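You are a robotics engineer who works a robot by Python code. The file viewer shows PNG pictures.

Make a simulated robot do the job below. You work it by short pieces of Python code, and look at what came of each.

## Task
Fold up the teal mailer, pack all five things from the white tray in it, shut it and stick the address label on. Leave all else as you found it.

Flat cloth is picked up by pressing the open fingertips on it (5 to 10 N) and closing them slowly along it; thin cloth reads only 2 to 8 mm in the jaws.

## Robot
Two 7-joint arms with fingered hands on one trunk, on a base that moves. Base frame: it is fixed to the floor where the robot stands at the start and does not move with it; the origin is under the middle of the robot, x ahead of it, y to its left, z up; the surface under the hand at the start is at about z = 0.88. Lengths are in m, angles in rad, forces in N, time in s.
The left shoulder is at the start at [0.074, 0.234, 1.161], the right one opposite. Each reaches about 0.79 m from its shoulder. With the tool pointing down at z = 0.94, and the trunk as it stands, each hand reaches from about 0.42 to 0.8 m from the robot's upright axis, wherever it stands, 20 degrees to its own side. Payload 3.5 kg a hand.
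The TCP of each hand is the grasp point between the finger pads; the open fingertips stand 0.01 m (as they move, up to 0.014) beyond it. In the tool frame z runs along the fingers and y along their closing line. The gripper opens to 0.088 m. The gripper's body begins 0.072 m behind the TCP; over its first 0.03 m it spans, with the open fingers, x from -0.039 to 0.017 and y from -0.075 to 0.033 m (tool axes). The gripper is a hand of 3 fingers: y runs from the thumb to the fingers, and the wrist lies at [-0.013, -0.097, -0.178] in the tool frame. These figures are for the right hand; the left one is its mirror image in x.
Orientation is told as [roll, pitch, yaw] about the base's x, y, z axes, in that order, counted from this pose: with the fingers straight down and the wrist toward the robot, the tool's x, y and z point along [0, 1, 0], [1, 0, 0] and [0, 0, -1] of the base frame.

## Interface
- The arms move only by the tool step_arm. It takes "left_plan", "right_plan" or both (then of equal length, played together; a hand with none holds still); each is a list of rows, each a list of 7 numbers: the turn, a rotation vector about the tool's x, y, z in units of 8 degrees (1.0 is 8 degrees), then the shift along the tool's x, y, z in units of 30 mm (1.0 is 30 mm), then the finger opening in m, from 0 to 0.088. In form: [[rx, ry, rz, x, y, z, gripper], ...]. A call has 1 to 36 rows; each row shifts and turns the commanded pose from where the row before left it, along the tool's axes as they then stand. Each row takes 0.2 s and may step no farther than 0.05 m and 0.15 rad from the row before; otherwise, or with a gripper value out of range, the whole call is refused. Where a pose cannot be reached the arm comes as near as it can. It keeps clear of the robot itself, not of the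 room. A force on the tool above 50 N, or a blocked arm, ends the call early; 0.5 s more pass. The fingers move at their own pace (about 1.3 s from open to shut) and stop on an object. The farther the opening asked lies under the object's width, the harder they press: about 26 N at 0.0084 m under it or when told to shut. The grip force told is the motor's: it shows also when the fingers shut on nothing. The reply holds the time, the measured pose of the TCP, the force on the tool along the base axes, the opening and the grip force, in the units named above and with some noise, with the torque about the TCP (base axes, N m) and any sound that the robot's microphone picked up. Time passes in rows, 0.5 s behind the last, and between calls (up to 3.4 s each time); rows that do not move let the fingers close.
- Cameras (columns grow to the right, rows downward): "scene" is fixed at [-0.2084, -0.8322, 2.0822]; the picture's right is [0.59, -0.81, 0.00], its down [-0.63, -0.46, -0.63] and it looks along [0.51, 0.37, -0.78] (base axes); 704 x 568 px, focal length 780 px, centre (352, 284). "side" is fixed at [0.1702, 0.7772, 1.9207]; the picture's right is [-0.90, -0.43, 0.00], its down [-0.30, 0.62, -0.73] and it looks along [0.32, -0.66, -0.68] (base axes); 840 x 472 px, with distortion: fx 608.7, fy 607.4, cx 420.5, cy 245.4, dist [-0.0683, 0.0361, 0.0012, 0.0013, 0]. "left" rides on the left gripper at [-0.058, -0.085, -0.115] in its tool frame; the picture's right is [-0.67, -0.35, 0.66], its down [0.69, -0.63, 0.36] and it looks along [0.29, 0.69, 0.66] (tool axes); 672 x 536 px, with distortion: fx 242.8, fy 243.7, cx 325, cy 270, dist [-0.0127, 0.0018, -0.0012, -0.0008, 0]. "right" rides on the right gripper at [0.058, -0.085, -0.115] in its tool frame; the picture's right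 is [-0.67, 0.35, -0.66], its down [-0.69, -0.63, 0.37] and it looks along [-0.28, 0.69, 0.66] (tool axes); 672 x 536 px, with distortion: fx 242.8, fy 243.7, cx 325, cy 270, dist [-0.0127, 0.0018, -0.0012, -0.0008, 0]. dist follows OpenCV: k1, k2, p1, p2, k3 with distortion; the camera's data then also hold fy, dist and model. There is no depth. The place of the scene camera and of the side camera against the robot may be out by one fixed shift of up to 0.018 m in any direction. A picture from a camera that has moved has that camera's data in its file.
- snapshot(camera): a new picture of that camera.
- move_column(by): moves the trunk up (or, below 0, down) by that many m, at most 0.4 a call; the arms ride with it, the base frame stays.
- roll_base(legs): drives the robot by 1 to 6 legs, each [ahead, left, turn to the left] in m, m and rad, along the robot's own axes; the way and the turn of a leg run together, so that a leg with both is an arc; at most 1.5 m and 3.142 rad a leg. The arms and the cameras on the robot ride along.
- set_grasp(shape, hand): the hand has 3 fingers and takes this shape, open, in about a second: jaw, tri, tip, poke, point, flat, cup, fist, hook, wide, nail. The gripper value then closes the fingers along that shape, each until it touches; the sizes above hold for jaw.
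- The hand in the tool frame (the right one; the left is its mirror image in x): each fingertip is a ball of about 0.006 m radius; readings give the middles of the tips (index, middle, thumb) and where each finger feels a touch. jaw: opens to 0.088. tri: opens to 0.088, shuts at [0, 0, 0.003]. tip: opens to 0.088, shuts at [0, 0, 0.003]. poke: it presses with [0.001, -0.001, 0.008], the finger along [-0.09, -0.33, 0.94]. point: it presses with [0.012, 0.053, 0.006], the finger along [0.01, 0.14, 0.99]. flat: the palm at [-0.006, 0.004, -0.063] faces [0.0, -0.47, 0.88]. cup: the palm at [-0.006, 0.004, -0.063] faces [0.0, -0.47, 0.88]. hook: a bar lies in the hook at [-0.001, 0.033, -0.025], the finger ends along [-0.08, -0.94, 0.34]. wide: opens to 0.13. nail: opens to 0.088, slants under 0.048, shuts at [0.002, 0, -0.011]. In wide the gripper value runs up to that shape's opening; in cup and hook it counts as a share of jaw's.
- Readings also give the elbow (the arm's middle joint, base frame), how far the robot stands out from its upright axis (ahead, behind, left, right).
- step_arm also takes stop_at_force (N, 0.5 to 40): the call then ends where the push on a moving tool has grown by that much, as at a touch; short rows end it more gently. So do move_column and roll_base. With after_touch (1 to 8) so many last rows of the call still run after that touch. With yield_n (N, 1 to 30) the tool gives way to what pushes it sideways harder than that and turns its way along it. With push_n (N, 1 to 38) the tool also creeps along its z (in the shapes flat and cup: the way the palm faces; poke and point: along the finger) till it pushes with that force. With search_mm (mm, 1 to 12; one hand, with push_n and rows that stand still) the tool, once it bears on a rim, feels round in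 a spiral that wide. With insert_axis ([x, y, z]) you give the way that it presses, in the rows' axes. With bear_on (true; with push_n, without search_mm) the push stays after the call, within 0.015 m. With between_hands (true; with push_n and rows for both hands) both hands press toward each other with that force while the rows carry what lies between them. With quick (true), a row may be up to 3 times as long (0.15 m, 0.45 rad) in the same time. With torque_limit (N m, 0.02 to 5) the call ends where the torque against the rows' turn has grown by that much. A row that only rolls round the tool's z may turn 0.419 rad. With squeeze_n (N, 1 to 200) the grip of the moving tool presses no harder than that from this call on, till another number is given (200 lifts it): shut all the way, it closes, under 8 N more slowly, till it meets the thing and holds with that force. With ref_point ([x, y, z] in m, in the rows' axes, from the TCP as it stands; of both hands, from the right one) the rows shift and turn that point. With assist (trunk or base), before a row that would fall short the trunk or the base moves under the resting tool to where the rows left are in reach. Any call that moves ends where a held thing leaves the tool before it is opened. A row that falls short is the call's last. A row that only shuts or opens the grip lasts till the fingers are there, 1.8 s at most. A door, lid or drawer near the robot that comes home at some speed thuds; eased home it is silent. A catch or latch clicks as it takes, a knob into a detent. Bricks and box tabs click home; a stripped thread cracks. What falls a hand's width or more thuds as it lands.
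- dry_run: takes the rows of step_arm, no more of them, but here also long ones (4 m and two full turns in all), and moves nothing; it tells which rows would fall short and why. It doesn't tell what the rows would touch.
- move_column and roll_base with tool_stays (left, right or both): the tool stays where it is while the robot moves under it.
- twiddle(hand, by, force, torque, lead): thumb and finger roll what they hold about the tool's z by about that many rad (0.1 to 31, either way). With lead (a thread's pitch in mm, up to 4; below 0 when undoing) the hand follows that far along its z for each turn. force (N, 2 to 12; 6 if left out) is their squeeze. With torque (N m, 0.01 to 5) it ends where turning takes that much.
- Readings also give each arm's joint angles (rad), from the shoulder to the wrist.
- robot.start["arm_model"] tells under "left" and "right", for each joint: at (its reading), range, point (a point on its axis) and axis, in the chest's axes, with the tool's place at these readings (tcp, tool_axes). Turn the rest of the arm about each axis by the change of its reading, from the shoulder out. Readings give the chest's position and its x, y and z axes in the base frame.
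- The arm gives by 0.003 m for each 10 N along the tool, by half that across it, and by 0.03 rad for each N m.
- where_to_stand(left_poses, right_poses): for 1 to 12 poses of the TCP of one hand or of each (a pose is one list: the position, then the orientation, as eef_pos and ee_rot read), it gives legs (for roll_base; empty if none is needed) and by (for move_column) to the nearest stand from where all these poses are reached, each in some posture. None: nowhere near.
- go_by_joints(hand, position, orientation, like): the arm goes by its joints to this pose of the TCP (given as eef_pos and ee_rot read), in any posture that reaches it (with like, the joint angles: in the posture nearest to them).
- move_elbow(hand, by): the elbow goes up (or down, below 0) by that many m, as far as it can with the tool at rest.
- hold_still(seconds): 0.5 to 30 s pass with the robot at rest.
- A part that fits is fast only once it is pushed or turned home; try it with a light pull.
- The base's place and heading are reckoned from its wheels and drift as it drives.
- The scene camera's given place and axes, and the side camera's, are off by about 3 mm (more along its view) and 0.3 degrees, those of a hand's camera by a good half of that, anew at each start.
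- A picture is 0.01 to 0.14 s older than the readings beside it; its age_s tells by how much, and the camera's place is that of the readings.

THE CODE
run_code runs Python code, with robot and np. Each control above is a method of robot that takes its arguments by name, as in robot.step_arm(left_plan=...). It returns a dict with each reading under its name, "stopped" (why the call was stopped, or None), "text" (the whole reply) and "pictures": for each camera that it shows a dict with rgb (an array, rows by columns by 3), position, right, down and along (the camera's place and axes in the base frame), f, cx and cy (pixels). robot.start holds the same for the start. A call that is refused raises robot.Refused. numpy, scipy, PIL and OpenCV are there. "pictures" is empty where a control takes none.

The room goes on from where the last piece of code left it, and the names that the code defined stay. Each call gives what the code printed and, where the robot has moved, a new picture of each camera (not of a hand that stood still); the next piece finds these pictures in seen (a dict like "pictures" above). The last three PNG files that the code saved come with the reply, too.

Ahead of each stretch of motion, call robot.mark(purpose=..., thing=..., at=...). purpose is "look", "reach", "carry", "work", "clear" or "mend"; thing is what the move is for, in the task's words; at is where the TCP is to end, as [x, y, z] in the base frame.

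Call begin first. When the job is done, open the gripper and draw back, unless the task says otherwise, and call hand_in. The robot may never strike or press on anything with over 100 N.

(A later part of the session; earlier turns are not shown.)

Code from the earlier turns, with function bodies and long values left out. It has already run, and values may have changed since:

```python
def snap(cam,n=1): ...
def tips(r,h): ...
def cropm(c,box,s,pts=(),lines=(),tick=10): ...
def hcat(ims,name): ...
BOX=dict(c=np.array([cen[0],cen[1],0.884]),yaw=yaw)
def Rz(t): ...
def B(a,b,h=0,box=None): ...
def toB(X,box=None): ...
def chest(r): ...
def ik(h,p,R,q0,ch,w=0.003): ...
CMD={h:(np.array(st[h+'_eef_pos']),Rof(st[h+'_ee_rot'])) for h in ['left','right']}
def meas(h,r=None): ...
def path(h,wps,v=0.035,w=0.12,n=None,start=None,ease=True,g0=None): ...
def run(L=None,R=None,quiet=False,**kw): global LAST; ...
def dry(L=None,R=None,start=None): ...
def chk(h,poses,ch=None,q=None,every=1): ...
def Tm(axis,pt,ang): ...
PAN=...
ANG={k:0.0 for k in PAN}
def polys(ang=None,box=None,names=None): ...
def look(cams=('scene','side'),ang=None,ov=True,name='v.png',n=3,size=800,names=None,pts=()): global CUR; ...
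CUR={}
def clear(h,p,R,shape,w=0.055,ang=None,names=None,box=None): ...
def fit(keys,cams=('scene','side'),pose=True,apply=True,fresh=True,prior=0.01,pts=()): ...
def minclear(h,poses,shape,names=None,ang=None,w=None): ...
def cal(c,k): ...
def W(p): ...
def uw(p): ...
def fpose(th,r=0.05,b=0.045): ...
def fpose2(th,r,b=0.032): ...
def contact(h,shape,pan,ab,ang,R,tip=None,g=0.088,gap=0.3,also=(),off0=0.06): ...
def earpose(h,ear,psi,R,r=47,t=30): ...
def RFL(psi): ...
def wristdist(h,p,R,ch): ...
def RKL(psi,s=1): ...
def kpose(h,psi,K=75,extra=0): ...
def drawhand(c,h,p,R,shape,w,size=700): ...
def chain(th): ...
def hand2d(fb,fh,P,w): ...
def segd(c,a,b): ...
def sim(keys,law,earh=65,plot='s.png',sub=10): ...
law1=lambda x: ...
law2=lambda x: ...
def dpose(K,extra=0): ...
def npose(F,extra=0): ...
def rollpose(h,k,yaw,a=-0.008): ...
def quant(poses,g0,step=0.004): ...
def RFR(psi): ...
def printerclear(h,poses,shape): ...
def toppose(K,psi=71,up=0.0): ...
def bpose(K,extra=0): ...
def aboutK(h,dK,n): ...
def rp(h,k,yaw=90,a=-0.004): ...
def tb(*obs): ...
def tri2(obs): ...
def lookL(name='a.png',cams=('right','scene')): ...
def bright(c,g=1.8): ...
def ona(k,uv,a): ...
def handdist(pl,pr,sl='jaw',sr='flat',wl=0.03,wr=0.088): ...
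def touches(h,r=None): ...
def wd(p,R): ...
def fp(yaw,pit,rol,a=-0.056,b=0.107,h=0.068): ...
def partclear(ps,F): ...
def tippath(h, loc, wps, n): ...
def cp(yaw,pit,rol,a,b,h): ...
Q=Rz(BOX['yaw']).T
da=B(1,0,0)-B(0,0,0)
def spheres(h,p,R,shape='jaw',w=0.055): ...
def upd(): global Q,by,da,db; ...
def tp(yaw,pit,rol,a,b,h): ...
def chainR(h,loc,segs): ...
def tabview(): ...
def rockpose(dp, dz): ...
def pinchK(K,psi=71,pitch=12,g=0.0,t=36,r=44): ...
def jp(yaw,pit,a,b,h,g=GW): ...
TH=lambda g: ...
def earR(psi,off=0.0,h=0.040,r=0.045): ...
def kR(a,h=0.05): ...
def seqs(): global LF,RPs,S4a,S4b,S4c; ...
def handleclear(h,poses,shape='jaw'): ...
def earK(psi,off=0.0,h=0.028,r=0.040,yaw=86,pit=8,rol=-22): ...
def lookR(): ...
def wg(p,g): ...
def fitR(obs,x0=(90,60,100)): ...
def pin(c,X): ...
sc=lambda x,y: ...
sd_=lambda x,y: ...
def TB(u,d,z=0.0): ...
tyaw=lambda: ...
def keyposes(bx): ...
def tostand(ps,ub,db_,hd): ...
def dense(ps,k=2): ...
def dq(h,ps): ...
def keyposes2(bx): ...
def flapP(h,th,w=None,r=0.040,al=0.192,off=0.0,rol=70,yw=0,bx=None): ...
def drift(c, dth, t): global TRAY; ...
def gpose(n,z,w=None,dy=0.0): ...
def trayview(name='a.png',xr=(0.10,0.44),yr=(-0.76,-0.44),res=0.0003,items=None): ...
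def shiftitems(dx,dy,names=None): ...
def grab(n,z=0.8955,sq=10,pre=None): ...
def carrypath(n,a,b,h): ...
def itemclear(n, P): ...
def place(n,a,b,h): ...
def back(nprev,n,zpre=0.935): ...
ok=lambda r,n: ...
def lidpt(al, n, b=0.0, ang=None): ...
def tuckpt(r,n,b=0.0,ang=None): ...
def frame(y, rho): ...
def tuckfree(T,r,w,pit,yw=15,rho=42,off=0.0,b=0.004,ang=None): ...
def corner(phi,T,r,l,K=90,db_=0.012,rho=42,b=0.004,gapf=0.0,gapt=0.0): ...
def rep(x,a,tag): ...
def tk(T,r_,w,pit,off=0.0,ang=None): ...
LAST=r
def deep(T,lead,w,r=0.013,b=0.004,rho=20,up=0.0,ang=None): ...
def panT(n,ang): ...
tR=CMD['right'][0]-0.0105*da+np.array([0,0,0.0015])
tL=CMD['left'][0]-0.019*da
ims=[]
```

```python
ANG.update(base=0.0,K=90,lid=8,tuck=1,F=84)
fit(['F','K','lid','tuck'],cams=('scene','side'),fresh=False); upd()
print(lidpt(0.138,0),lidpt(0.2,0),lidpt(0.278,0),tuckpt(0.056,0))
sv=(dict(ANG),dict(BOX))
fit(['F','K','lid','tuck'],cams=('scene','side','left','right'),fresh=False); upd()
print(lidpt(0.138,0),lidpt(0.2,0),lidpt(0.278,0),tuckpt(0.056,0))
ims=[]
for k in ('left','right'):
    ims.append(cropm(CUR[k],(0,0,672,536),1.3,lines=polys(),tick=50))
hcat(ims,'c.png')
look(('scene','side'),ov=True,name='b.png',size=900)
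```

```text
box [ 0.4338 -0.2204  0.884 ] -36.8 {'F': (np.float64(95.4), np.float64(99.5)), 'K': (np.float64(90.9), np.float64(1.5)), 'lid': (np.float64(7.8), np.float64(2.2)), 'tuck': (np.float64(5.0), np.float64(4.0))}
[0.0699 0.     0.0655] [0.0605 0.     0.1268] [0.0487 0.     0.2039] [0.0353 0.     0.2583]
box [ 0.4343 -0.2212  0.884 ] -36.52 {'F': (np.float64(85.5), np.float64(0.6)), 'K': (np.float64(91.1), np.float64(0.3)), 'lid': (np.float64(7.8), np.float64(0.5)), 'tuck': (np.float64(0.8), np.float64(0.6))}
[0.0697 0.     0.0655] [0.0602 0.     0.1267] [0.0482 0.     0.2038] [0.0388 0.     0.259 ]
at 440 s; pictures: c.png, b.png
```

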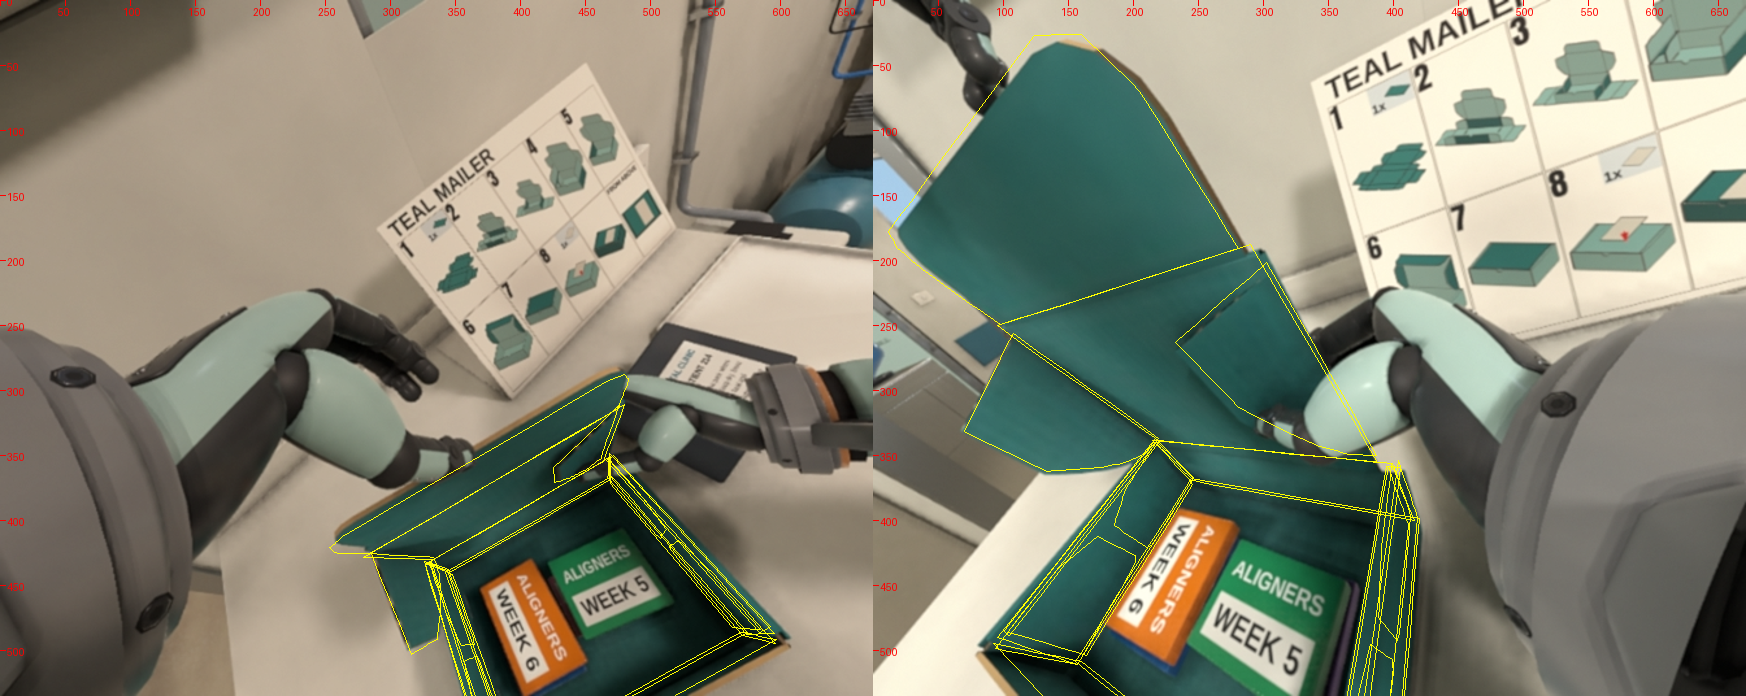

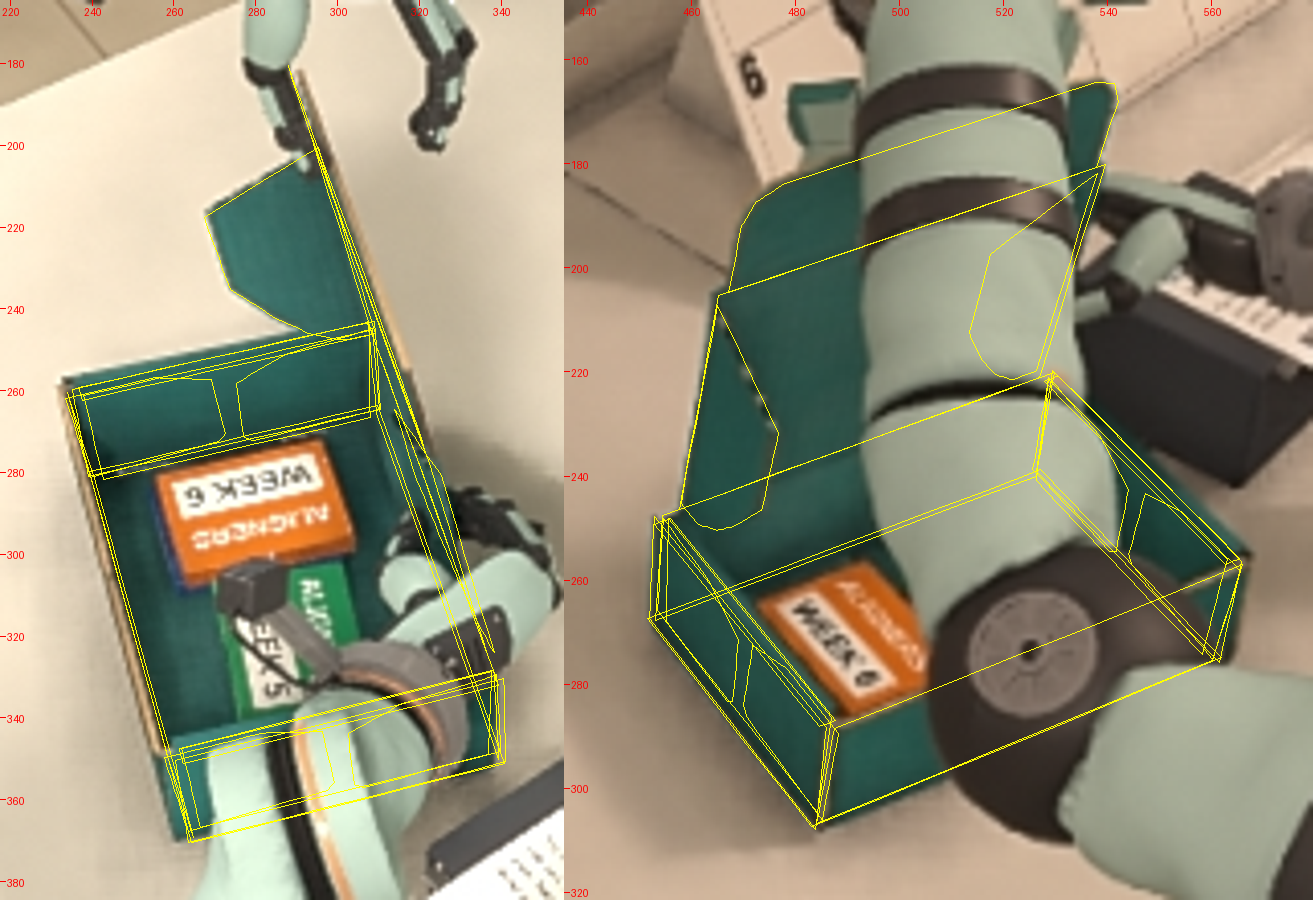

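```python
ANG['tuck']=0.0
print(ANG,BOX)
P0=deep(0,4,0.030,up=0.0)
Pm=deep(0,4,0.030,up=0.04)
appr=path('left',[(Pm[0]-0.006*da,Pm[1],0.030),P0],v=0.02)
for i,p in enumerate(appr): print(i,(toB(p[0])*1000).round(1),{k:v for k,v in clear('left',p[0],p[1],'jaw',w=0.030,names=['tuck','lid','dL']).items()})
for lead in (-20,-15,-10,-5,0,5,10,15,20,25):
    p=deep(0,lead,0.0); c,r_=spheres('left',p[0],p[1],'jaw',0.003)
    M=np.linalg.inv(panT('tuck',ANG)); l=(toB(c)@M[:3,:3].T+M[:3,3])*1000
    d=np.hypot(np.maximum(0,l[:,0]-334),l[:,2]+1.5)-1.5-r_*1000
    print(lead,d[3:].round(0))
seq=[deep(T,min(17,4+T*1.5),0.0) for T in np.arange(0,76,5)]
q=chk('left',appr+seq,every=3)
for T,p in zip(np.arange(0,76,5),seq):
    a=dict(ANG); a['tuck']=T
    print(T,minclear('left',[p],'jaw',names=['F','oL','sL','dL','oR'],ang=a,w=0.003),handdist(p,CMD['right'],'jaw','jaw',0.003,0.006))
```

```text
{'base': 0.0, 'F': np.float64(85.47119841450152), 'K': np.float64(91.0901943058058), 'lid': np.float64(7.772180950618645), 'tuck': 0.0, 'eFL': 90, 'eKL': 90, 'oL': 90, 'sL': 90, 'iL': 90, 'dL': 89, 'eFR': 90, 'eKR': 90, 'oR': 90, 'sR': 90, 'iR': 90, 'dR': 172} {'c': array([ 0.4343, -0.2212,  0.884 ]), 'yaw': np.float64(-0.6374373417272136)}
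0 [ 49.4   4.3 281.7] {'tuck': (12.1, 28), 'lid': (67.9, 28), 'dL': (112.5, 20)}
1 [ 42.4   4.7 270.3] {'tuck': (9.6, 28), 'lid': (58.1, 28), 'dL': (104.5, 20)}
2 [ 39.6   4.9 254.5] {'tuck': (12.9, 28), 'lid': (43.9, 20), 'dL': (95.2, 20)}
3 [ 40.6   4.9 238. ] {'tuck': (11.3, 12), 'lid': (28.5, 20), 'dL': (87.1, 20)}
4 [ 43.3   4.9 225.1] {'tuck': (10.5, 6), 'lid': (18.9, 20), 'dL': (82.7, 20)}
5 [ 45.6   4.9 219. ] {'tuck': (6.6, 4), 'lid': (15.7, 28), 'dL': (80.7, 19)}
-20 [24. 15. 26. 25. 25. 25. 25. 17.  8. -0. 25. 26. 28. 30. 30. 19.  9. -2. 20. 10.  1. -6. -4. -4. -3. -2.]
-15 [24. 12. 22. 21. 22. 23. 23. 15.  8.  0. 22. 23. 25. 28. 28. 18.  8. -1. 21. 11.  2. -3. -1. -1. -1. -1.]
-10 [24. 10. 19. 18. 19. 21. 21. 14.  7.  0. 18. 19. 22. 25. 25. 17.  8. -1. 22. 13.  5.  1.  3.  1.  0. -1.]
-5 [25.  9. 15. 14. 16. 18. 18. 12.  6.  0. 15. 15. 19. 23. 23. 15.  7. -0. 24. 15.  8.  5.  7.  4.  1. -1.]
0 [26.  8. 13. 10. 12. 16. 16. 11.  5. -0. 12. 12. 15. 20. 20. 13.  7. -0. 26. 18. 11.  8. 10.  6.  3. -1.]
5 [28.  8. 10.  7.  9. 13. 13.  9.  4. -0. 10.  8. 12. 17. 17. 12.  6.  0. 28. 21. 15. 12. 14.  9.  4. -1.]
10 [30.  9.  9.  4.  5. 10. 10.  7.  3. -0.  8.  5.  8. 14. 14. 10.  5.  1. 31. 24. 18. 15. 17. 11.  5. -1.]
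15 [33. 10.  8.  2.  1.  7.  7.  4.  2. -1.  7.  2.  4. 11. 11.  7.  4.  1. 35. 28. 22. 18. 20. 13.  6. -1.]
20 [36. 12.  9.  0. -2.  4.  4.  2.  1. -1.  8.  1.  1.  7.  7.  5.  3.  1. 38. 31. 26. 21. 23. 15.  7. -1.]
25 [39. 15. 10.  1. -5.  0.  0. -0. -1. -1.  9.  1. -2.  4.  4.  3.  2.  1. 42. 35. 29. 24. 26. 17.  8. -2.]
0 err 0.000 0.00 [ 1.44  0.27 -0.67  1.15  1.42 -1.43  1.02] elbow [0.3   0.109 1.206]
3 err 0.000 0.00 [ 1.26  0.31 -0.7   1.36  1.21 -1.28  1.03] elbow [0.294 0.137 1.155]
6 err 0.000 0.00 [ 1.24  0.29 -0.71  1.33  1.17 -1.23  1.  ] elbow [0.291 0.135 1.147]
9 err 0.000 0.00 [ 0.93  0.29 -0.67  1.58  0.55 -0.75  0.9 ] elbow [0.253 0.168 1.065]
12 err 0.000 0.00 [ 0.78  0.21 -0.61  1.57  0.22 -0.41  0.78] elbow [0.218 0.166 1.024]
15 err 0.000 0.00 [ 0.65  0.1  -0.52  1.47 -0.05  0.02  0.57] elbow [0.181 0.147 0.995]
18 err 0.000 0.00 [ 0.63 -0.01 -0.44  1.25 -0.21  0.52  0.3 ] elbow [0.166 0.122 0.99 ]
21 err 0.000 0.00 [ 0.73 -0.08 -0.4   0.91 -0.32  1.09 -0.  ] elbow [0.18  0.093 1.01 ]
0 (77.8, 'dL', 'sphere', 19, 'row', 0) (np.float64(94.6), 12, 12)
5 (78.4, 'dL', 'sphere', 19, 'row', 0) (np.float64(94.6), 28, 12)
10 (78.7, 'dL', 'sphere', 19, 'row', 0) (np.float64(93.6), 28, 12)
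15 (78.8, 'dL', 'sphere', 19, 'row', 0) (np.float64(93.1), 28, 12)
20 (78.8, 'dL', 'sphere', 19, 'row', 0) (np.float64(92.5), 28, 12)
25 (75.6, 'dL', 'sphere', 0, 'row', 0) (np.float64(91.8), 28, 12)
30 (70.6, 'dL', 'sphere', 0, 'row', 0) (np.float64(91.1), 28, 12)
35 (65.7, 'dL', 'sphere', 0, 'row', 0) (np.float64(90.4), 28, 12)
40 (61.1, 'dL', 'sphere', 0, 'row', 0) (np.float64(89.6), 28, 12)
45 (56.9, 'dL', 'sphere', 0, 'row', 0) (np.float64(88.8), 28, 28)
50 (53.0, 'dL', 'sphere', 0, 'row', 0) (np.float64(87.9), 28, 28)
55 (47.6, 'F', 'sphere', 1, 'row', 0) (np.float64(87.0), 28, 28)
60 (31.3, 'F', 'sphere', 1, 'row', 0) (np.float64(86.1), 28, 28)
65 (15.0, 'F', 'sphere', 1, 'row', 0) (np.float64(85.2), 28, 28)
70 (-1.4, 'F', 'sphere', 1, 'row', 0) (np.float64(84.4), 28, 28)
75 (-17.4, 'F', 'sphere', 1, 'row', 0) (np.float64(83.1), 27, 28)
at 440 s; pictures: none, as the robot has not moved
```

```python
P0=deep(0,2,0.030,rho=16); Pm=deep(0,2,0.030,rho=16,up=0.04)
robot.mark(purpose='reach',thing="teal mailer's tuck flap",at=list(P0[0]))
appr=path('left',[(Pm[0]-0.005*da,Pm[1],0.034),wg(P0,0.034)],v=0.02)
appr=[wg(p,g) for p,g in zip(appr,[0.034]*(len(appr)-2)+[0.028,0.020])]
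r=run(L=appr+[wg(P0,0.0)]*2)
print(touches('left'),(toB(tips(r,'left'))*1000).round(1),r['left_torque'] if 'left_torque' in r else '')
print('R',r['right_ft_force'],(toB(tips(r,'right'))*1000).round(1))
fit(['K','lid','tuck'],cams=('scene','side','right'),apply=False)
print(tuckpt(0.013,0))
```

```text
t 443.2 stopped: None
left pos [ 0.4727 -0.2438  1.1012] box [0.0443 0.0047 0.2172] err [-0.0011  0.0008 -0.0018] rot err 0.002 F [2.1, 1.0, 1.0] w 0.0 gf 26.0
right pos [ 0.4425 -0.3052  1.0097] box [ 0.0566 -0.0626  0.1257] err [-0.0001  0.0011 -0.0018] rot err 0.006 F [-2.0, 0.0, 3.5] w 0.0058 gf 25.9
  | left_mean force: [0.54, -0.46, 0.03]
  | left_touch: [[-0.0049, 0.003, 0.0019], [0.0059, 0.0028, 0.003], [-0.0014, 0.0, 0.002]]
  | right_mean force: [-1.77, 0.07, 2.16]
  | right_touch: [[0.0052, 0.0017, 0.0017], [-0.0087, 0.0025, 0.0011], [-0.0001, -0.0059, 0.0025]]
  | left joints allow a turn about the tool's z of: [1.222, -1.571]
  | stops so far: 2, the hardest at 52 N
[array([ 47.3,  -0.6, 217.3]), array([ 47.9,   9.5, 213.3]), array([ 44.6,   2.8, 215.7])] [[ 50.3  -0.8 216.7]
 [ 51.    9.2 213.7]
 [ 41.1   3.5 214.5]] [0.04, -0.02, 0.07]
R [-2.0, 0.0, 3.5] [[ 61.2 -59.9 130.1]
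 [ 63.7 -64.2 116.9]
 [ 47.6 -62.8 124.4]]
box [ 0.4354 -0.2201  0.884 ] -35.63 {'K': (np.float64(91.9), np.float64(0.3)), 'lid': (np.float64(6.9), np.float64(0.5)), 'tuck': (np.float64(1.8), np.float64(0.8))}
[0.0462 0.     0.2167]
at 443 s; pictures: scene, left, side
```

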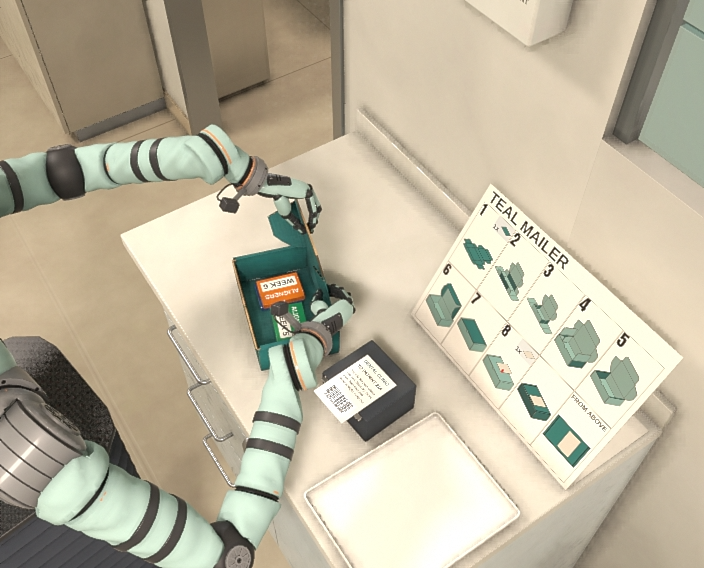

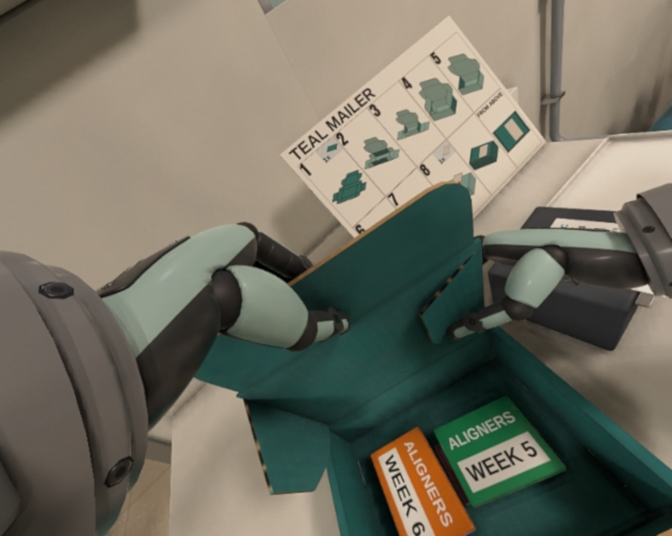

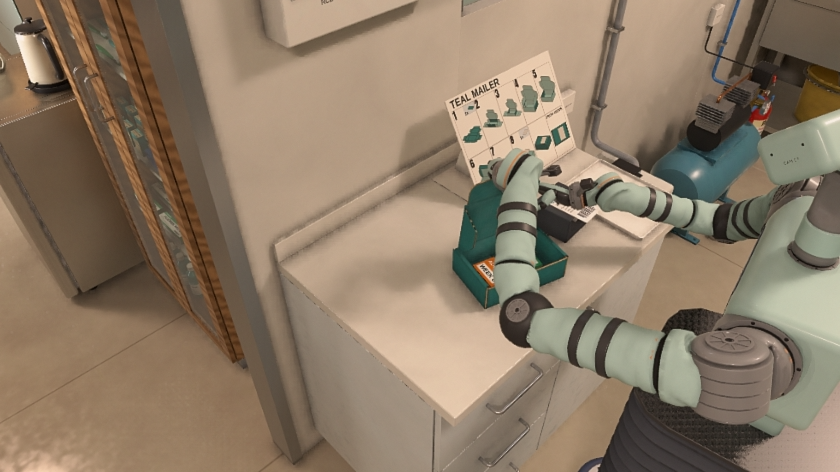

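```python
def dp(pit,lead,w=0.0,rho=16,r=0.013):
    return deep(pit-(ANG['lid']+ANG['K']-90)-lead,lead,w,rho=rho,r=r)
seq=[dp(p,l) for p,l in [(14,5),(20,9),(26,12),(32,13),(38,14),(43,14),(46,14)]]
robot.mark(purpose='work',thing="teal mailer's tuck flap",at=list(seq[-1][0]))
r=run(L=seq+[seq[-1]]*2)
print(touches('left'),(toB(tips(r,'left'))*1000).round(1),r['left_torque'],Q@np.array(r['left_mean force']),Q@np.array(r['right_mean force']))
ANG2=dict(ANG); sv=(dict(ANG),dict(BOX)); ANG['tuck']=23
fit(['base','K','lid','tuck'],cams=('scene','side','right'))
look(('scene','right'),name='b.png')
ANGf=dict(ANG); BOXf=dict(BOX); print(tuckpt(0,0),B(*tuckpt(0,0))); ANG.update(sv[0]); BOX.update(sv[1]); print(B(*tuckpt(0,0)))
```

```text
t 445.4 stopped: None
left pos [ 0.4685 -0.2402  1.1001] box [0.0388 0.0051 0.2161] err [-0.0004  0.0008 -0.0004] rot err 0.007 F [-1.3, 1.6, 0.3] w 0.0 gf 25.7
right pos [ 0.4428 -0.3062  1.0089] box [ 0.0574 -0.0633  0.1249] err [ 0.0002  0.0001 -0.0026] rot err 0.007 F [1.0, -1.8, 1.6] w 0.0055 gf 25.6
  | left_mean force: [-1.14, 1.07, -0.16]
  | left_touch: [[-0.0048, 0.0032, 0.0022], [0.0099, 0.0024, 0.003], [0.0004, -0.0016, 0.0033]]
  | right_mean force: [1.65, -0.94, 3.0]
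  | right_touch: [[0.0056, 0.0011, 0.0017], [-0.0132, 0.0056, 0.0048], [-0.0001, -0.0056, 0.0008]]
  | left joints allow a turn about the tool's z of: [3.665, -0.698]
  | stops so far: 2, the hardest at 52 N
[array([ 41.6,  -0.2, 217.8]), array([ 44.5,  13.8, 213.9]), array([ 40. ,   4.5, 212.7])] [[ 44.   -0.4 219.1]
 [ 46.4  13.9 216.1]
 [ 37.3   4.3 212.2]] [0.22, 0.2, -0.05] [-1.5529  0.1814 -0.16  ] [1.8854 0.2266 3.    ]
box [ 0.4416 -0.2204  0.884 ] -38.96 {'base': (np.float64(1.8), np.float64(0.5)), 'K': (np.float64(93.9), np.float64(0.5)), 'lid': (np.float64(8.3), np.float64(0.4)), 'tuck': (np.float64(23.3), np.float64(0.6))}
[0.0432 0.     0.2031] [ 0.4752 -0.2476  1.0871]
[ 0.473  -0.2499  1.0878]
at 445 s; pictures: scene, left, side, b.png
```

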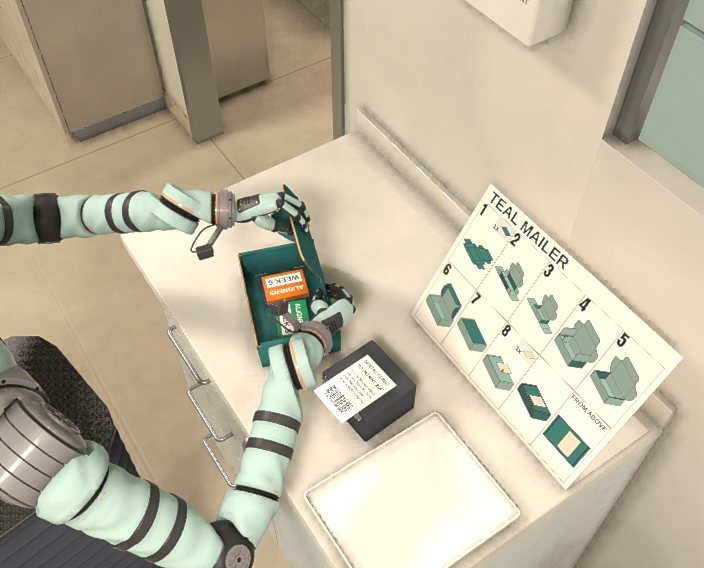

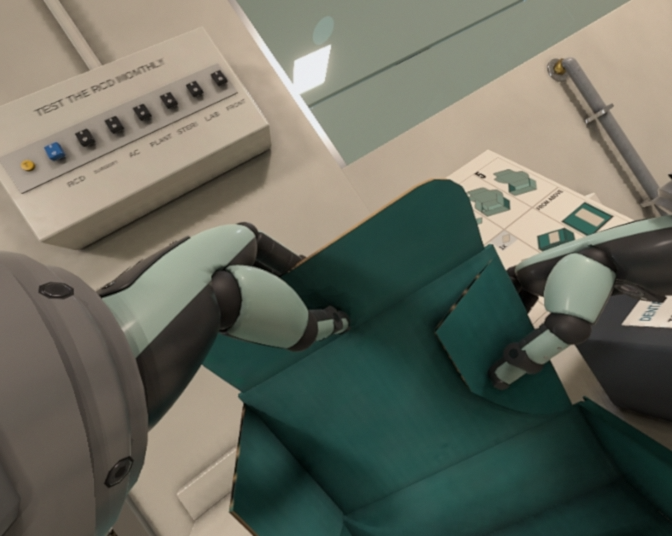

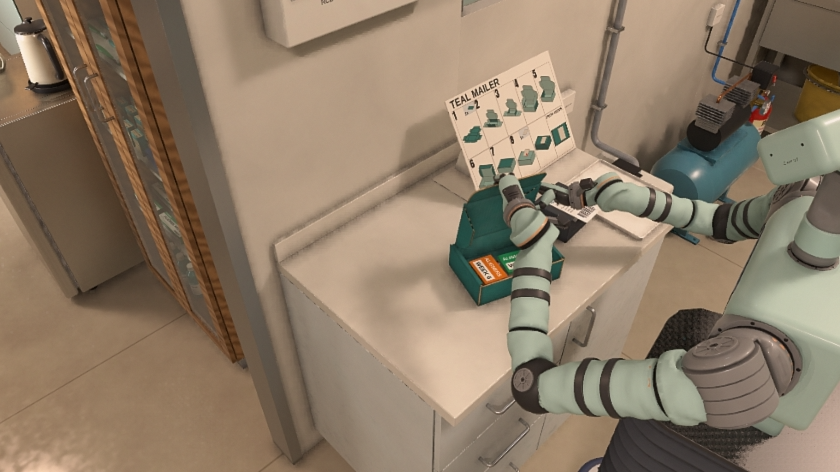

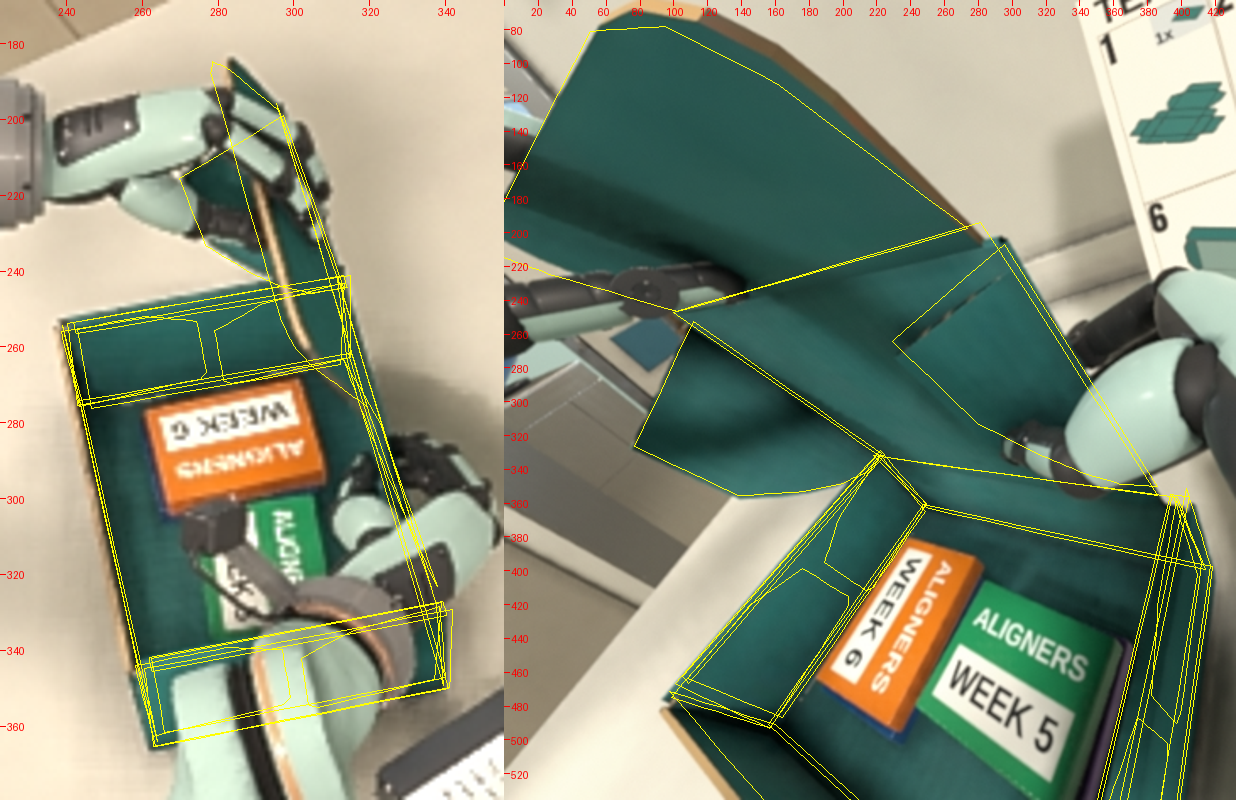

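```python
seq=[dp(p,l) for p,l in [(49,15),(55,16),(61,17),(67,17),(72,17),(75,17)]]
robot.mark(purpose='work',thing="teal mailer's tuck flap",at=list(seq[-1][0]))
r=run(L=seq+[seq[-1]]*2)
print(touches('left'),(toB(tips(r,'left'))*1000).round(1),Q@np.array(r['left_torque']),Q@np.array(r['left_mean force']),Q@np.array(r['right_mean force']))
sv=(dict(ANG),dict(BOX)); ANG.update(ANGf); BOX.update(BOXf); ANG['tuck']=47
fit(['base','K','lid','tuck'],cams=('scene','side','right'))
look(('scene','side','right'),name='b.png',size=650)
ANGf=dict(ANG); BOXf=dict(BOX); print(tuckpt(0,0),B(*tuckpt(0,0))); ANG.update(sv[0]); BOX.update(sv[1]); print(B(*tuckpt(0,0)))
```

```text
t 447.4 stopped: None
left pos [ 0.4631 -0.2368  1.0937] box [0.0324 0.0046 0.2097] err [-0.002   0.0013 -0.0016] rot err 0.009 F [-1.6, 2.4, 0.2] w 0.0 gf 25.7
right pos [ 0.4432 -0.3057  1.0109] box [ 0.0574 -0.0626  0.1269] err [ 0.0006  0.0006 -0.0006] rot err 0.005 F [3.6, -1.4, 2.1] w 0.0054 gf 26.2
  | left_mean force: [-0.65, 2.17, 0.41]
  | left_touch: [[-0.0042, 0.0028, 0.0017], [0.0106, 0.0019, 0.002], [-0.0003, -0.0016, 0.0025]]
  | right_mean force: [1.17, -1.86, 0.16]
  | right_touch: [[0.0059, 0.0023, 0.0018], [-0.0151, 0.0047, 0.0053], [-0.0003, -0.0057, 0.0009]]
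  | left joints allow a turn about the tool's z of: [4.363, -0.175]
  | stops so far: 2, the hardest at 52 N
[array([ 33.6,   0.1, 212.3]), array([ 37.6,  14.2, 210.2]), array([ 34.2,   3.6, 207.5])] [[ 35.6  -0.9 214.9]
 [ 39.   13.2 213.3]
 [ 33.    3.8 205.6]] [-0.0187  0.2101 -0.09  ] [-1.8138  1.357   0.41  ] [ 2.0472 -0.7984  0.16  ]
box [ 0.4411 -0.2205  0.884 ] -39.86 {'base': (np.float64(2.7), np.float64(0.5)), 'K': (np.float64(94.7), np.float64(0.6)), 'lid': (np.float64(8.6), np.float64(0.6)), 'tuck': (np.float64(51.3), np.float64(0.4))}
[0.0429 0.     0.2031] [ 0.4741 -0.248   1.0871]
[ 0.473  -0.2499  1.0878]
at 447 s; pictures: scene, left, side, b.png
```

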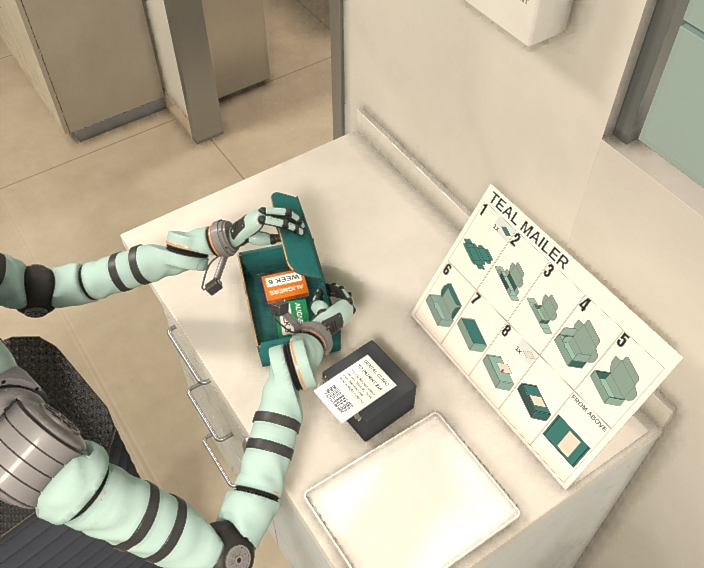

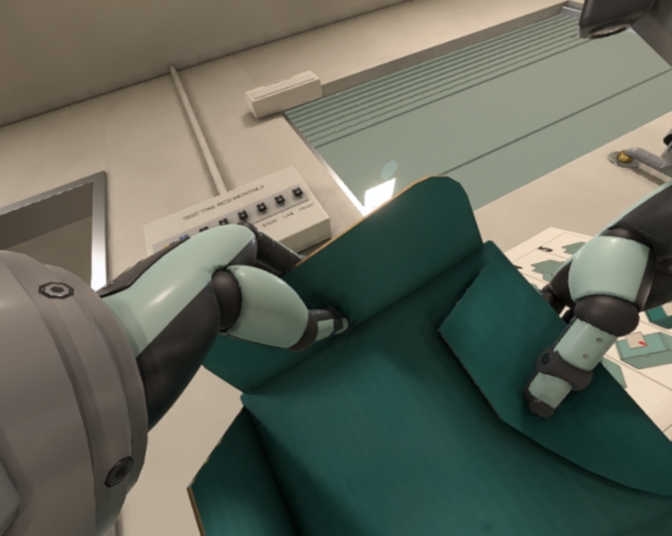

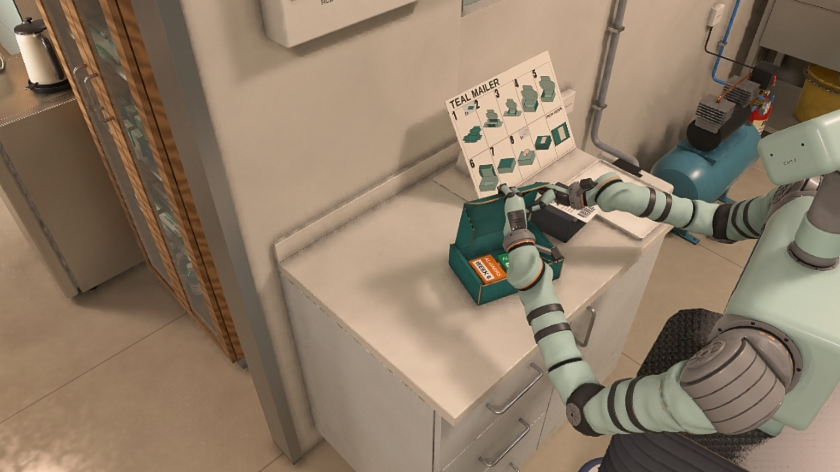

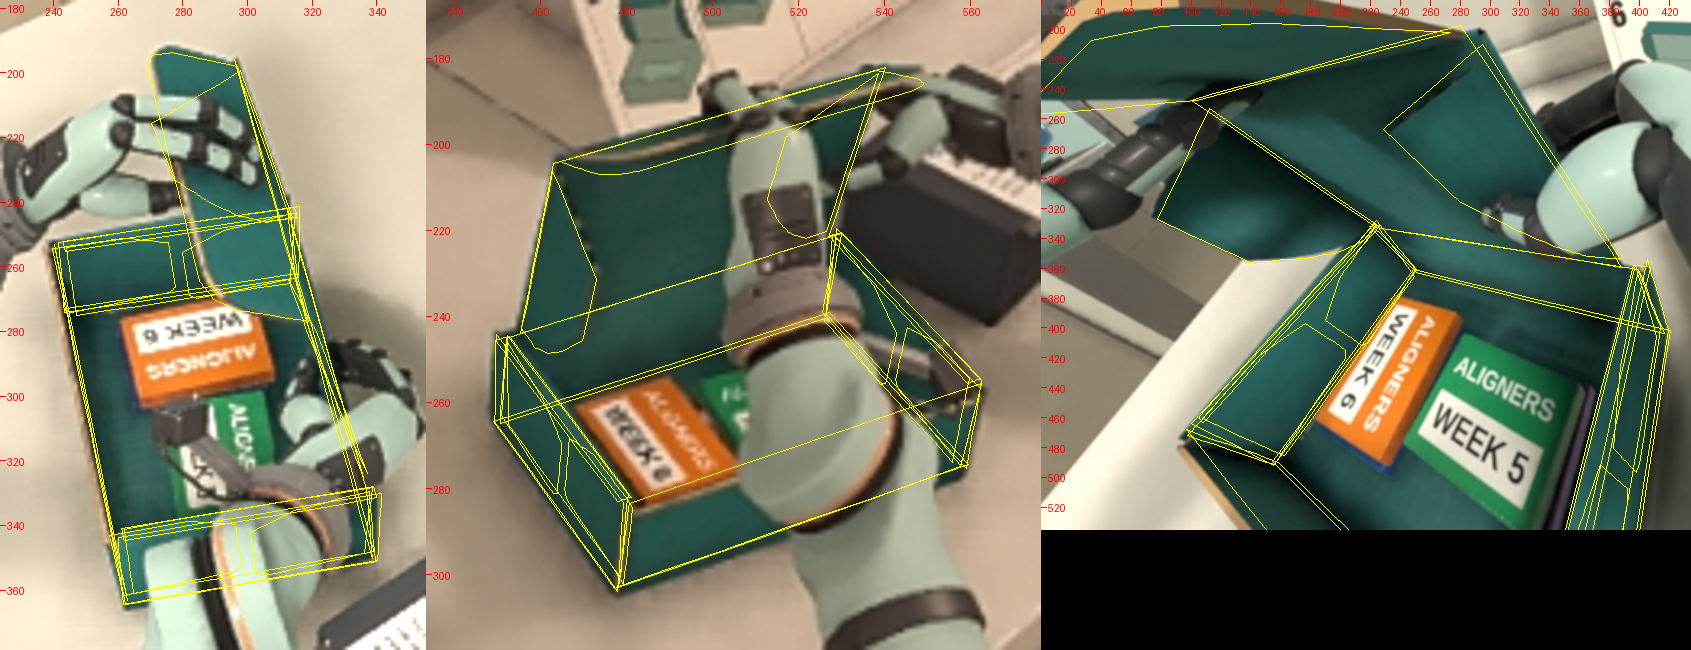

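```python
ANG0=dict(ANG); BOX0=dict(BOX)
print(np.array(LAST['left_joint angles']).round(2),[j['range'] for j in robot.start['arm_model']['left']['joints']] if 'joints' in robot.start['arm_model']['left'] else robot.start['arm_model']['left'].keys())
seqL=[dp(p,17,rho=rh) for p,rh in [(78,16),(83,15),(88,14),(91,13),(92,13)]]
dry(L=seqL); chk('left',seqL)
for p in seqL: print(clear('left',p[0],p[1],'jaw',w=0.003,ang=ANGf,names=['F','oL','dL'],box=BOXf))
def cornerR(T,r,l,phi=None,ang=None,db_=-0.008,rho=40,b=-0.040,gapf=0.0,gapt=0.0,nt=0.0070,nf=0.0068):
    a=dict(ang or ANG); a['tuck']=T
    if phi is not None: a['lid']=phi-(a['K']-90)+a['base']
    Pt=tuckpt(r,nt+gapt,b,a); nl=lidpt(0.2,1,0,a)-lidpt(0.2,0,0,a); e=0.0
    for it in range(5):
        Pf=lidpt(0.278-l,nf+gapf+e,b+db_,a); R=frame(Pf-Pt,-rho); w=np.linalg.norm(Pf-Pt)-0.012; Rb=Rz(BOX['yaw']).T@R
        e=-min((Rb@np.array([x,0,0.001]))@nl for x in (0.005,-0.009))
    return (B(*Pt)-R@np.array([0,-w/2-0.006,0.002]),R,w),a
ANG.update(ANGf); BOX.update(BOXf); upd()
print([j['range'] for j in robot.start['arm_model']['right']['joints']])
for rho in (25,35,45):
  for db_ in (0,-0.01,0.01):
    q=np.array(LAST['right_joint angles'])
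    for T,phi in ((64,11),(100,11),(145,11),(145,40),(145,72)):
        p,a=cornerR(T,0.033,0.028,phi,rho=rho,db_=db_); q,e,er=ik('right',p[0],p[1],q,chest(LAST))
        cl=clear('right',p[0],p[1],'jaw',w=p[2],ang=a,names=['tuck','lid','dR','F'] ); a['dR']=90; cl=clear('right',p[0],p[1],'jaw',w=p[2],ang=a,names=['tuck','lid','dR','F'] )
        print(rho,db_,T,phi,'w %.3f e %.3f'%(p[2],e),q.round(2),cl)
```

```text
[ 0.57 -0.01 -0.44  1.48 -0.46  0.08  0.76] dict_keys(['at', 'range', 'point', 'axis', 'slides', 'tcp', 'tool_axes'])
every row is in reach
left fingertips at the last pose, as now bent (base frame): [[0.461, -0.242, 1.098], [0.472, -0.232, 1.097], [0.464, -0.238, 1.088]]
0 err 0.000 0.00 [ 0.57 -0.07 -0.38  1.4  -0.51  0.22  0.66] elbow [0.147 0.113 0.98 ]
1 err 0.000 0.00 [ 0.55 -0.14 -0.31  1.33 -0.55  0.39  0.51] elbow [0.135 0.097 0.979]
2 err 0.000 0.00 [ 0.55 -0.19 -0.25  1.25 -0.57  0.57  0.36] elbow [0.13  0.084 0.981]
3 err 0.000 0.00 [ 0.56 -0.22 -0.22  1.2  -0.58  0.67  0.26] elbow [0.128 0.076 0.984]
4 err 0.000 0.00 [ 0.57 -0.22 -0.21  1.17 -0.58  0.71  0.24] elbow [0.129 0.075 0.985]
{'F': (63.5, 1), 'oL': (79.5, 1), 'dL': (66.6, 0)}
{'F': (49.0, 1), 'oL': (68.0, 1), 'dL': (65.1, 0)}
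{'F': (34.6, 1), 'oL': (57.1, 1), 'dL': (64.0, 0)}
{'F': (26.1, 2), 'oL': (52.0, 1), 'dL': (64.3, 0)}
{'F': (23.1, 2), 'oL': (49.7, 1), 'dL': (63.9, 0)}
Traceback (most recent call last):
  File "code228", line 15, in <module>
    print([j['range'] for j in robot.start['arm_model']['right']['joints']])
                               ~~~~~~~~~~~~~~~~~~~~~~~~~~~~~~~~~^^^^^^^^^^
KeyError: 'joints'
at 447 s; pictures: scene, side
```

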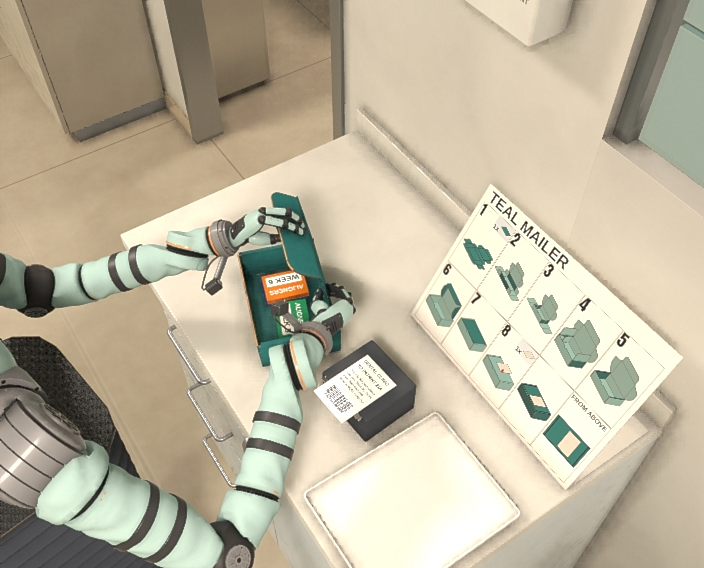

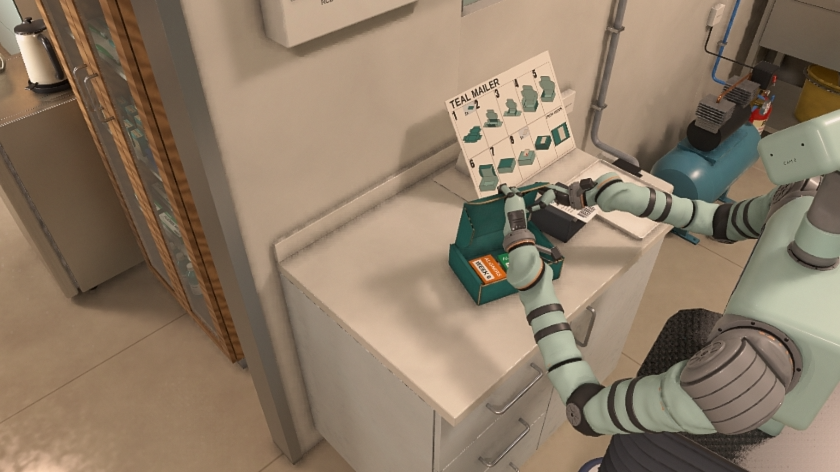

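```python
print(np.array(robot.start['arm_model']['right']['range']).round(2).tolist(),np.array(LAST['right_joint angles']).round(2))
for rho in (25,35,45):
  for db_ in (0,-0.012):
    q=np.array(LAST['right_joint angles'])
    for T,phi in ((64,11),(100,11),(145,11),(145,40),(145,72)):
        p,a=cornerR(T,0.033,0.028,phi,rho=rho,db_=db_); q,e,er=ik('right',p[0],p[1],q,chest(LAST))
        a['dR']=90; cl=clear('right',p[0],p[1],'jaw',w=p[2],ang=a,names=['tuck','lid','dR','F'] )
        print(rho,db_,T,phi,'w %.3f e %.3f'%(p[2],e),q.round(2),cl)
```

```text
[[-1.15, 2.97], [-0.4, 2.57], [-2.57, 2.57], [0.03, 2.51], [-2.86, 2.86], [-2.86, 2.86], [-3.0, 3.0]] [ 0.38  0.66 -0.35  1.84  0.71 -0.7   1.74]
25 0 64 11 w 0.049 e 0.000 [ 1.2   0.78 -0.72  1.34  2.03 -1.9   2.09] {'tuck': (-1.5, 28), 'lid': (-0.7, 20), 'dR': (38.1, 18), 'F': (156.8, 20)}
25 0 100 11 w 0.040 e 0.000 [ 1.12  0.82 -0.73  1.63  1.67 -1.8   2.17] {'tuck': (-1.5, 28), 'lid': (-0.7, 20), 'dR': (35.0, 14), 'F': (142.8, 28)}
25 0 145 11 w 0.021 e 0.000 [ 1.03  0.83 -0.81  1.89  1.14 -1.76  2.26] {'tuck': (-1.5, 28), 'lid': (-0.7, 20), 'dR': (29.4, 14), 'F': (133.4, 28)}
25 0 145 40 w 0.021 e 0.000 [ 0.89  0.73 -1.08  2.12  0.47 -1.97  2.5 ] {'tuck': (-1.5, 28), 'lid': (-0.7, 20), 'dR': (29.4, 14), 'F': (75.3, 28)}
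25 0 145 72 w 0.021 e 0.000 [ 0.84  0.59 -1.5   1.85 -0.18 -2.16  2.75] {'tuck': (-1.5, 28), 'lid': (-0.7, 20), 'dR': (29.4, 14), 'F': (5.1, 26)}
25 -0.012 64 11 w 0.051 e 0.000 [ 1.28  0.81 -0.85  1.36  2.06 -1.96  2.32] {'tuck': (-1.5, 28), 'lid': (-0.7, 20), 'dR': (26.7, 19), 'F': (157.3, 20)}
25 -0.012 100 11 w 0.043 e 0.000 [ 1.23  0.85 -0.88  1.66  1.7  -1.9   2.48] {'tuck': (-1.5, 28), 'lid': (-0.7, 20), 'dR': (24.5, 18), 'F': (142.8, 28)}
25 -0.012 145 11 w 0.025 e 0.000 [ 1.18  0.81 -1.01  1.88  1.26 -2.05  2.82] {'tuck': (-1.5, 28), 'lid': (-0.7, 20), 'dR': (17.0, 15), 'F': (133.4, 28)}
25 -0.012 145 40 w 0.025 e 0.000 [ 0.9   0.61 -1.11  2.04  0.58 -2.39  2.96] {'tuck': (-1.5, 28), 'lid': (-0.7, 20), 'dR': (17.0, 15), 'F': (75.3, 28)}
25 -0.012 145 72 w 0.025 e 0.000 [ 0.67  0.44 -1.31  1.7  -0.35 -2.24  2.96] {'tuck': (-1.5, 28), 'lid': (-0.7, 20), 'dR': (17.0, 15), 'F': (3.2, 26)}
35 0 64 11 w 0.050 e 0.000 [ 1.09  0.83 -0.66  1.48  1.91 -1.73  2.15] {'tuck': (-1.5, 28), 'lid': (-0.7, 20), 'dR': (32.9, 14), 'F': (156.4, 20)}
35 0 100 11 w 0.041 e 0.000 [ 1.01  0.85 -0.66  1.73  1.54 -1.64  2.19] {'tuck': (-1.5, 28), 'lid': (-0.7, 20), 'dR': (26.6, 14), 'F': (142.8, 28)}
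35 0 145 11 w 0.021 e 0.000 [ 0.9   0.85 -0.72  1.95  0.99 -1.57  2.24] {'tuck': (-1.5, 28), 'lid': (-0.7, 20), 'dR': (20.7, 14), 'F': (133.4, 28)}
35 0 145 40 w 0.021 e 0.000 [ 0.75  0.77 -0.99  2.15  0.23 -1.67  2.41] {'tuck': (-1.5, 28), 'lid': (-0.7, 20), 'dR': (20.7, 14), 'F': (75.3, 28)}
35 0 145 72 w 0.021 e 0.000 [ 0.72  0.66 -1.4   1.87 -0.51 -1.82  2.68] {'tuck': (-1.5, 28), 'lid': (-0.7, 20), 'dR': (20.7, 14), 'F': (3.8, 26)}
35 -0.012 64 11 w 0.051 e 0.000 [ 1.18  0.87 -0.77  1.52  1.92 -1.8   2.4 ] {'tuck': (-1.5, 28), 'lid': (-0.7, 20), 'dR': (23.8, 18), 'F': (156.8, 20)}
35 -0.012 100 11 w 0.043 e 0.000 [ 1.11  0.89 -0.8   1.78  1.54 -1.77  2.54] {'tuck': (-1.5, 28), 'lid': (-0.7, 20), 'dR': (18.9, 15), 'F': (142.8, 28)}
35 -0.012 145 11 w 0.025 e 0.000 [ 1.05  0.83 -0.93  1.97  1.04 -1.92  2.82] {'tuck': (-1.5, 28), 'lid': (-0.7, 20), 'dR': (9.1, 15), 'F': (133.4, 28)}
35 -0.012 145 40 w 0.025 e 0.000 [ 0.86  0.68 -1.15  2.08  0.34 -2.15  2.96] {'tuck': (-1.5, 28), 'lid': (-0.7, 20), 'dR': (9.1, 15), 'F': (75.3, 28)}
35 -0.012 145 72 w 0.025 e 0.000 [ 0.6   0.49 -1.28  1.7  -0.62 -1.99  2.96] {'tuck': (-1.5, 28), 'lid': (-0.7, 20), 'dR': (9.1, 15), 'F': (0.6, 26)}
45 0 64 11 w 0.050 e 0.000 [ 0.98  0.87 -0.59  1.61  1.79 -1.56  2.21] {'tuck': (-1.5, 28), 'lid': (-0.7, 20), 'dR': (24.8, 14), 'F': (156.1, 20)}
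45 0 100 11 w 0.041 e 0.000 [ 0.89  0.87 -0.59  1.81  1.4  -1.47  2.22] {'tuck': (-1.5, 28), 'lid': (-0.7, 20), 'dR': (18.6, 14), 'F': (142.8, 28)}
45 0 145 11 w 0.021 e 0.000 [ 0.77  0.84 -0.63  1.98  0.84 -1.37  2.21] {'tuck': (-1.5, 28), 'lid': (-0.7, 20), 'dR': (12.4, 13), 'F': (133.4, 28)}
45 0 145 40 w 0.021 e 0.000 [ 0.59  0.77 -0.86  2.14  0.   -1.35  2.33] {'tuck': (-1.5, 28), 'lid': (-0.7, 20), 'dR': (12.4, 13), 'F': (75.3, 28)}
45 0 145 72 w 0.021 e 0.000 [ 0.58  0.7  -1.25  1.86 -0.83 -1.47  2.68] {'tuck': (-1.5, 28), 'lid': (-0.7, 20), 'dR': (12.4, 13), 'F': (2.5, 26)}
45 -0.012 64 11 w 0.052 e 0.000 [ 1.06  0.9  -0.69  1.66  1.76 -1.66  2.48] {'tuck': (-1.5, 28), 'lid': (-0.7, 20), 'dR': (19.3, 15), 'F': (156.4, 20)}
45 -0.012 100 11 w 0.043 e 0.000 [ 0.99  0.9  -0.72  1.88  1.36 -1.64  2.59] {'tuck': (-1.5, 28), 'lid': (-0.7, 20), 'dR': (12.3, 15), 'F': (142.8, 28)}
45 -0.012 145 11 w 0.025 e 0.000 [ 0.91  0.83 -0.85  2.03  0.8  -1.77  2.81] {'tuck': (-1.5, 28), 'lid': (-3.6, 14), 'dR': (1.8, 15), 'F': (133.4, 28)}
45 -0.012 145 40 w 0.025 e 0.000 [ 0.78  0.73 -1.15  2.09  0.06 -1.91  2.96] {'tuck': (-1.5, 28), 'lid': (-3.6, 14), 'dR': (1.8, 15), 'F': (74.1, 0)}
45 -0.012 145 72 w 0.025 e 0.000 [ 0.44  0.49 -1.1   1.67 -1.02 -1.63  2.96] {'tuck': (-1.5, 28), 'lid': (-3.6, 14), 'dR': (1.8, 15), 'F': (-2.2, 26)}
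at 447 s; pictures: none, as the robot has not moved
```

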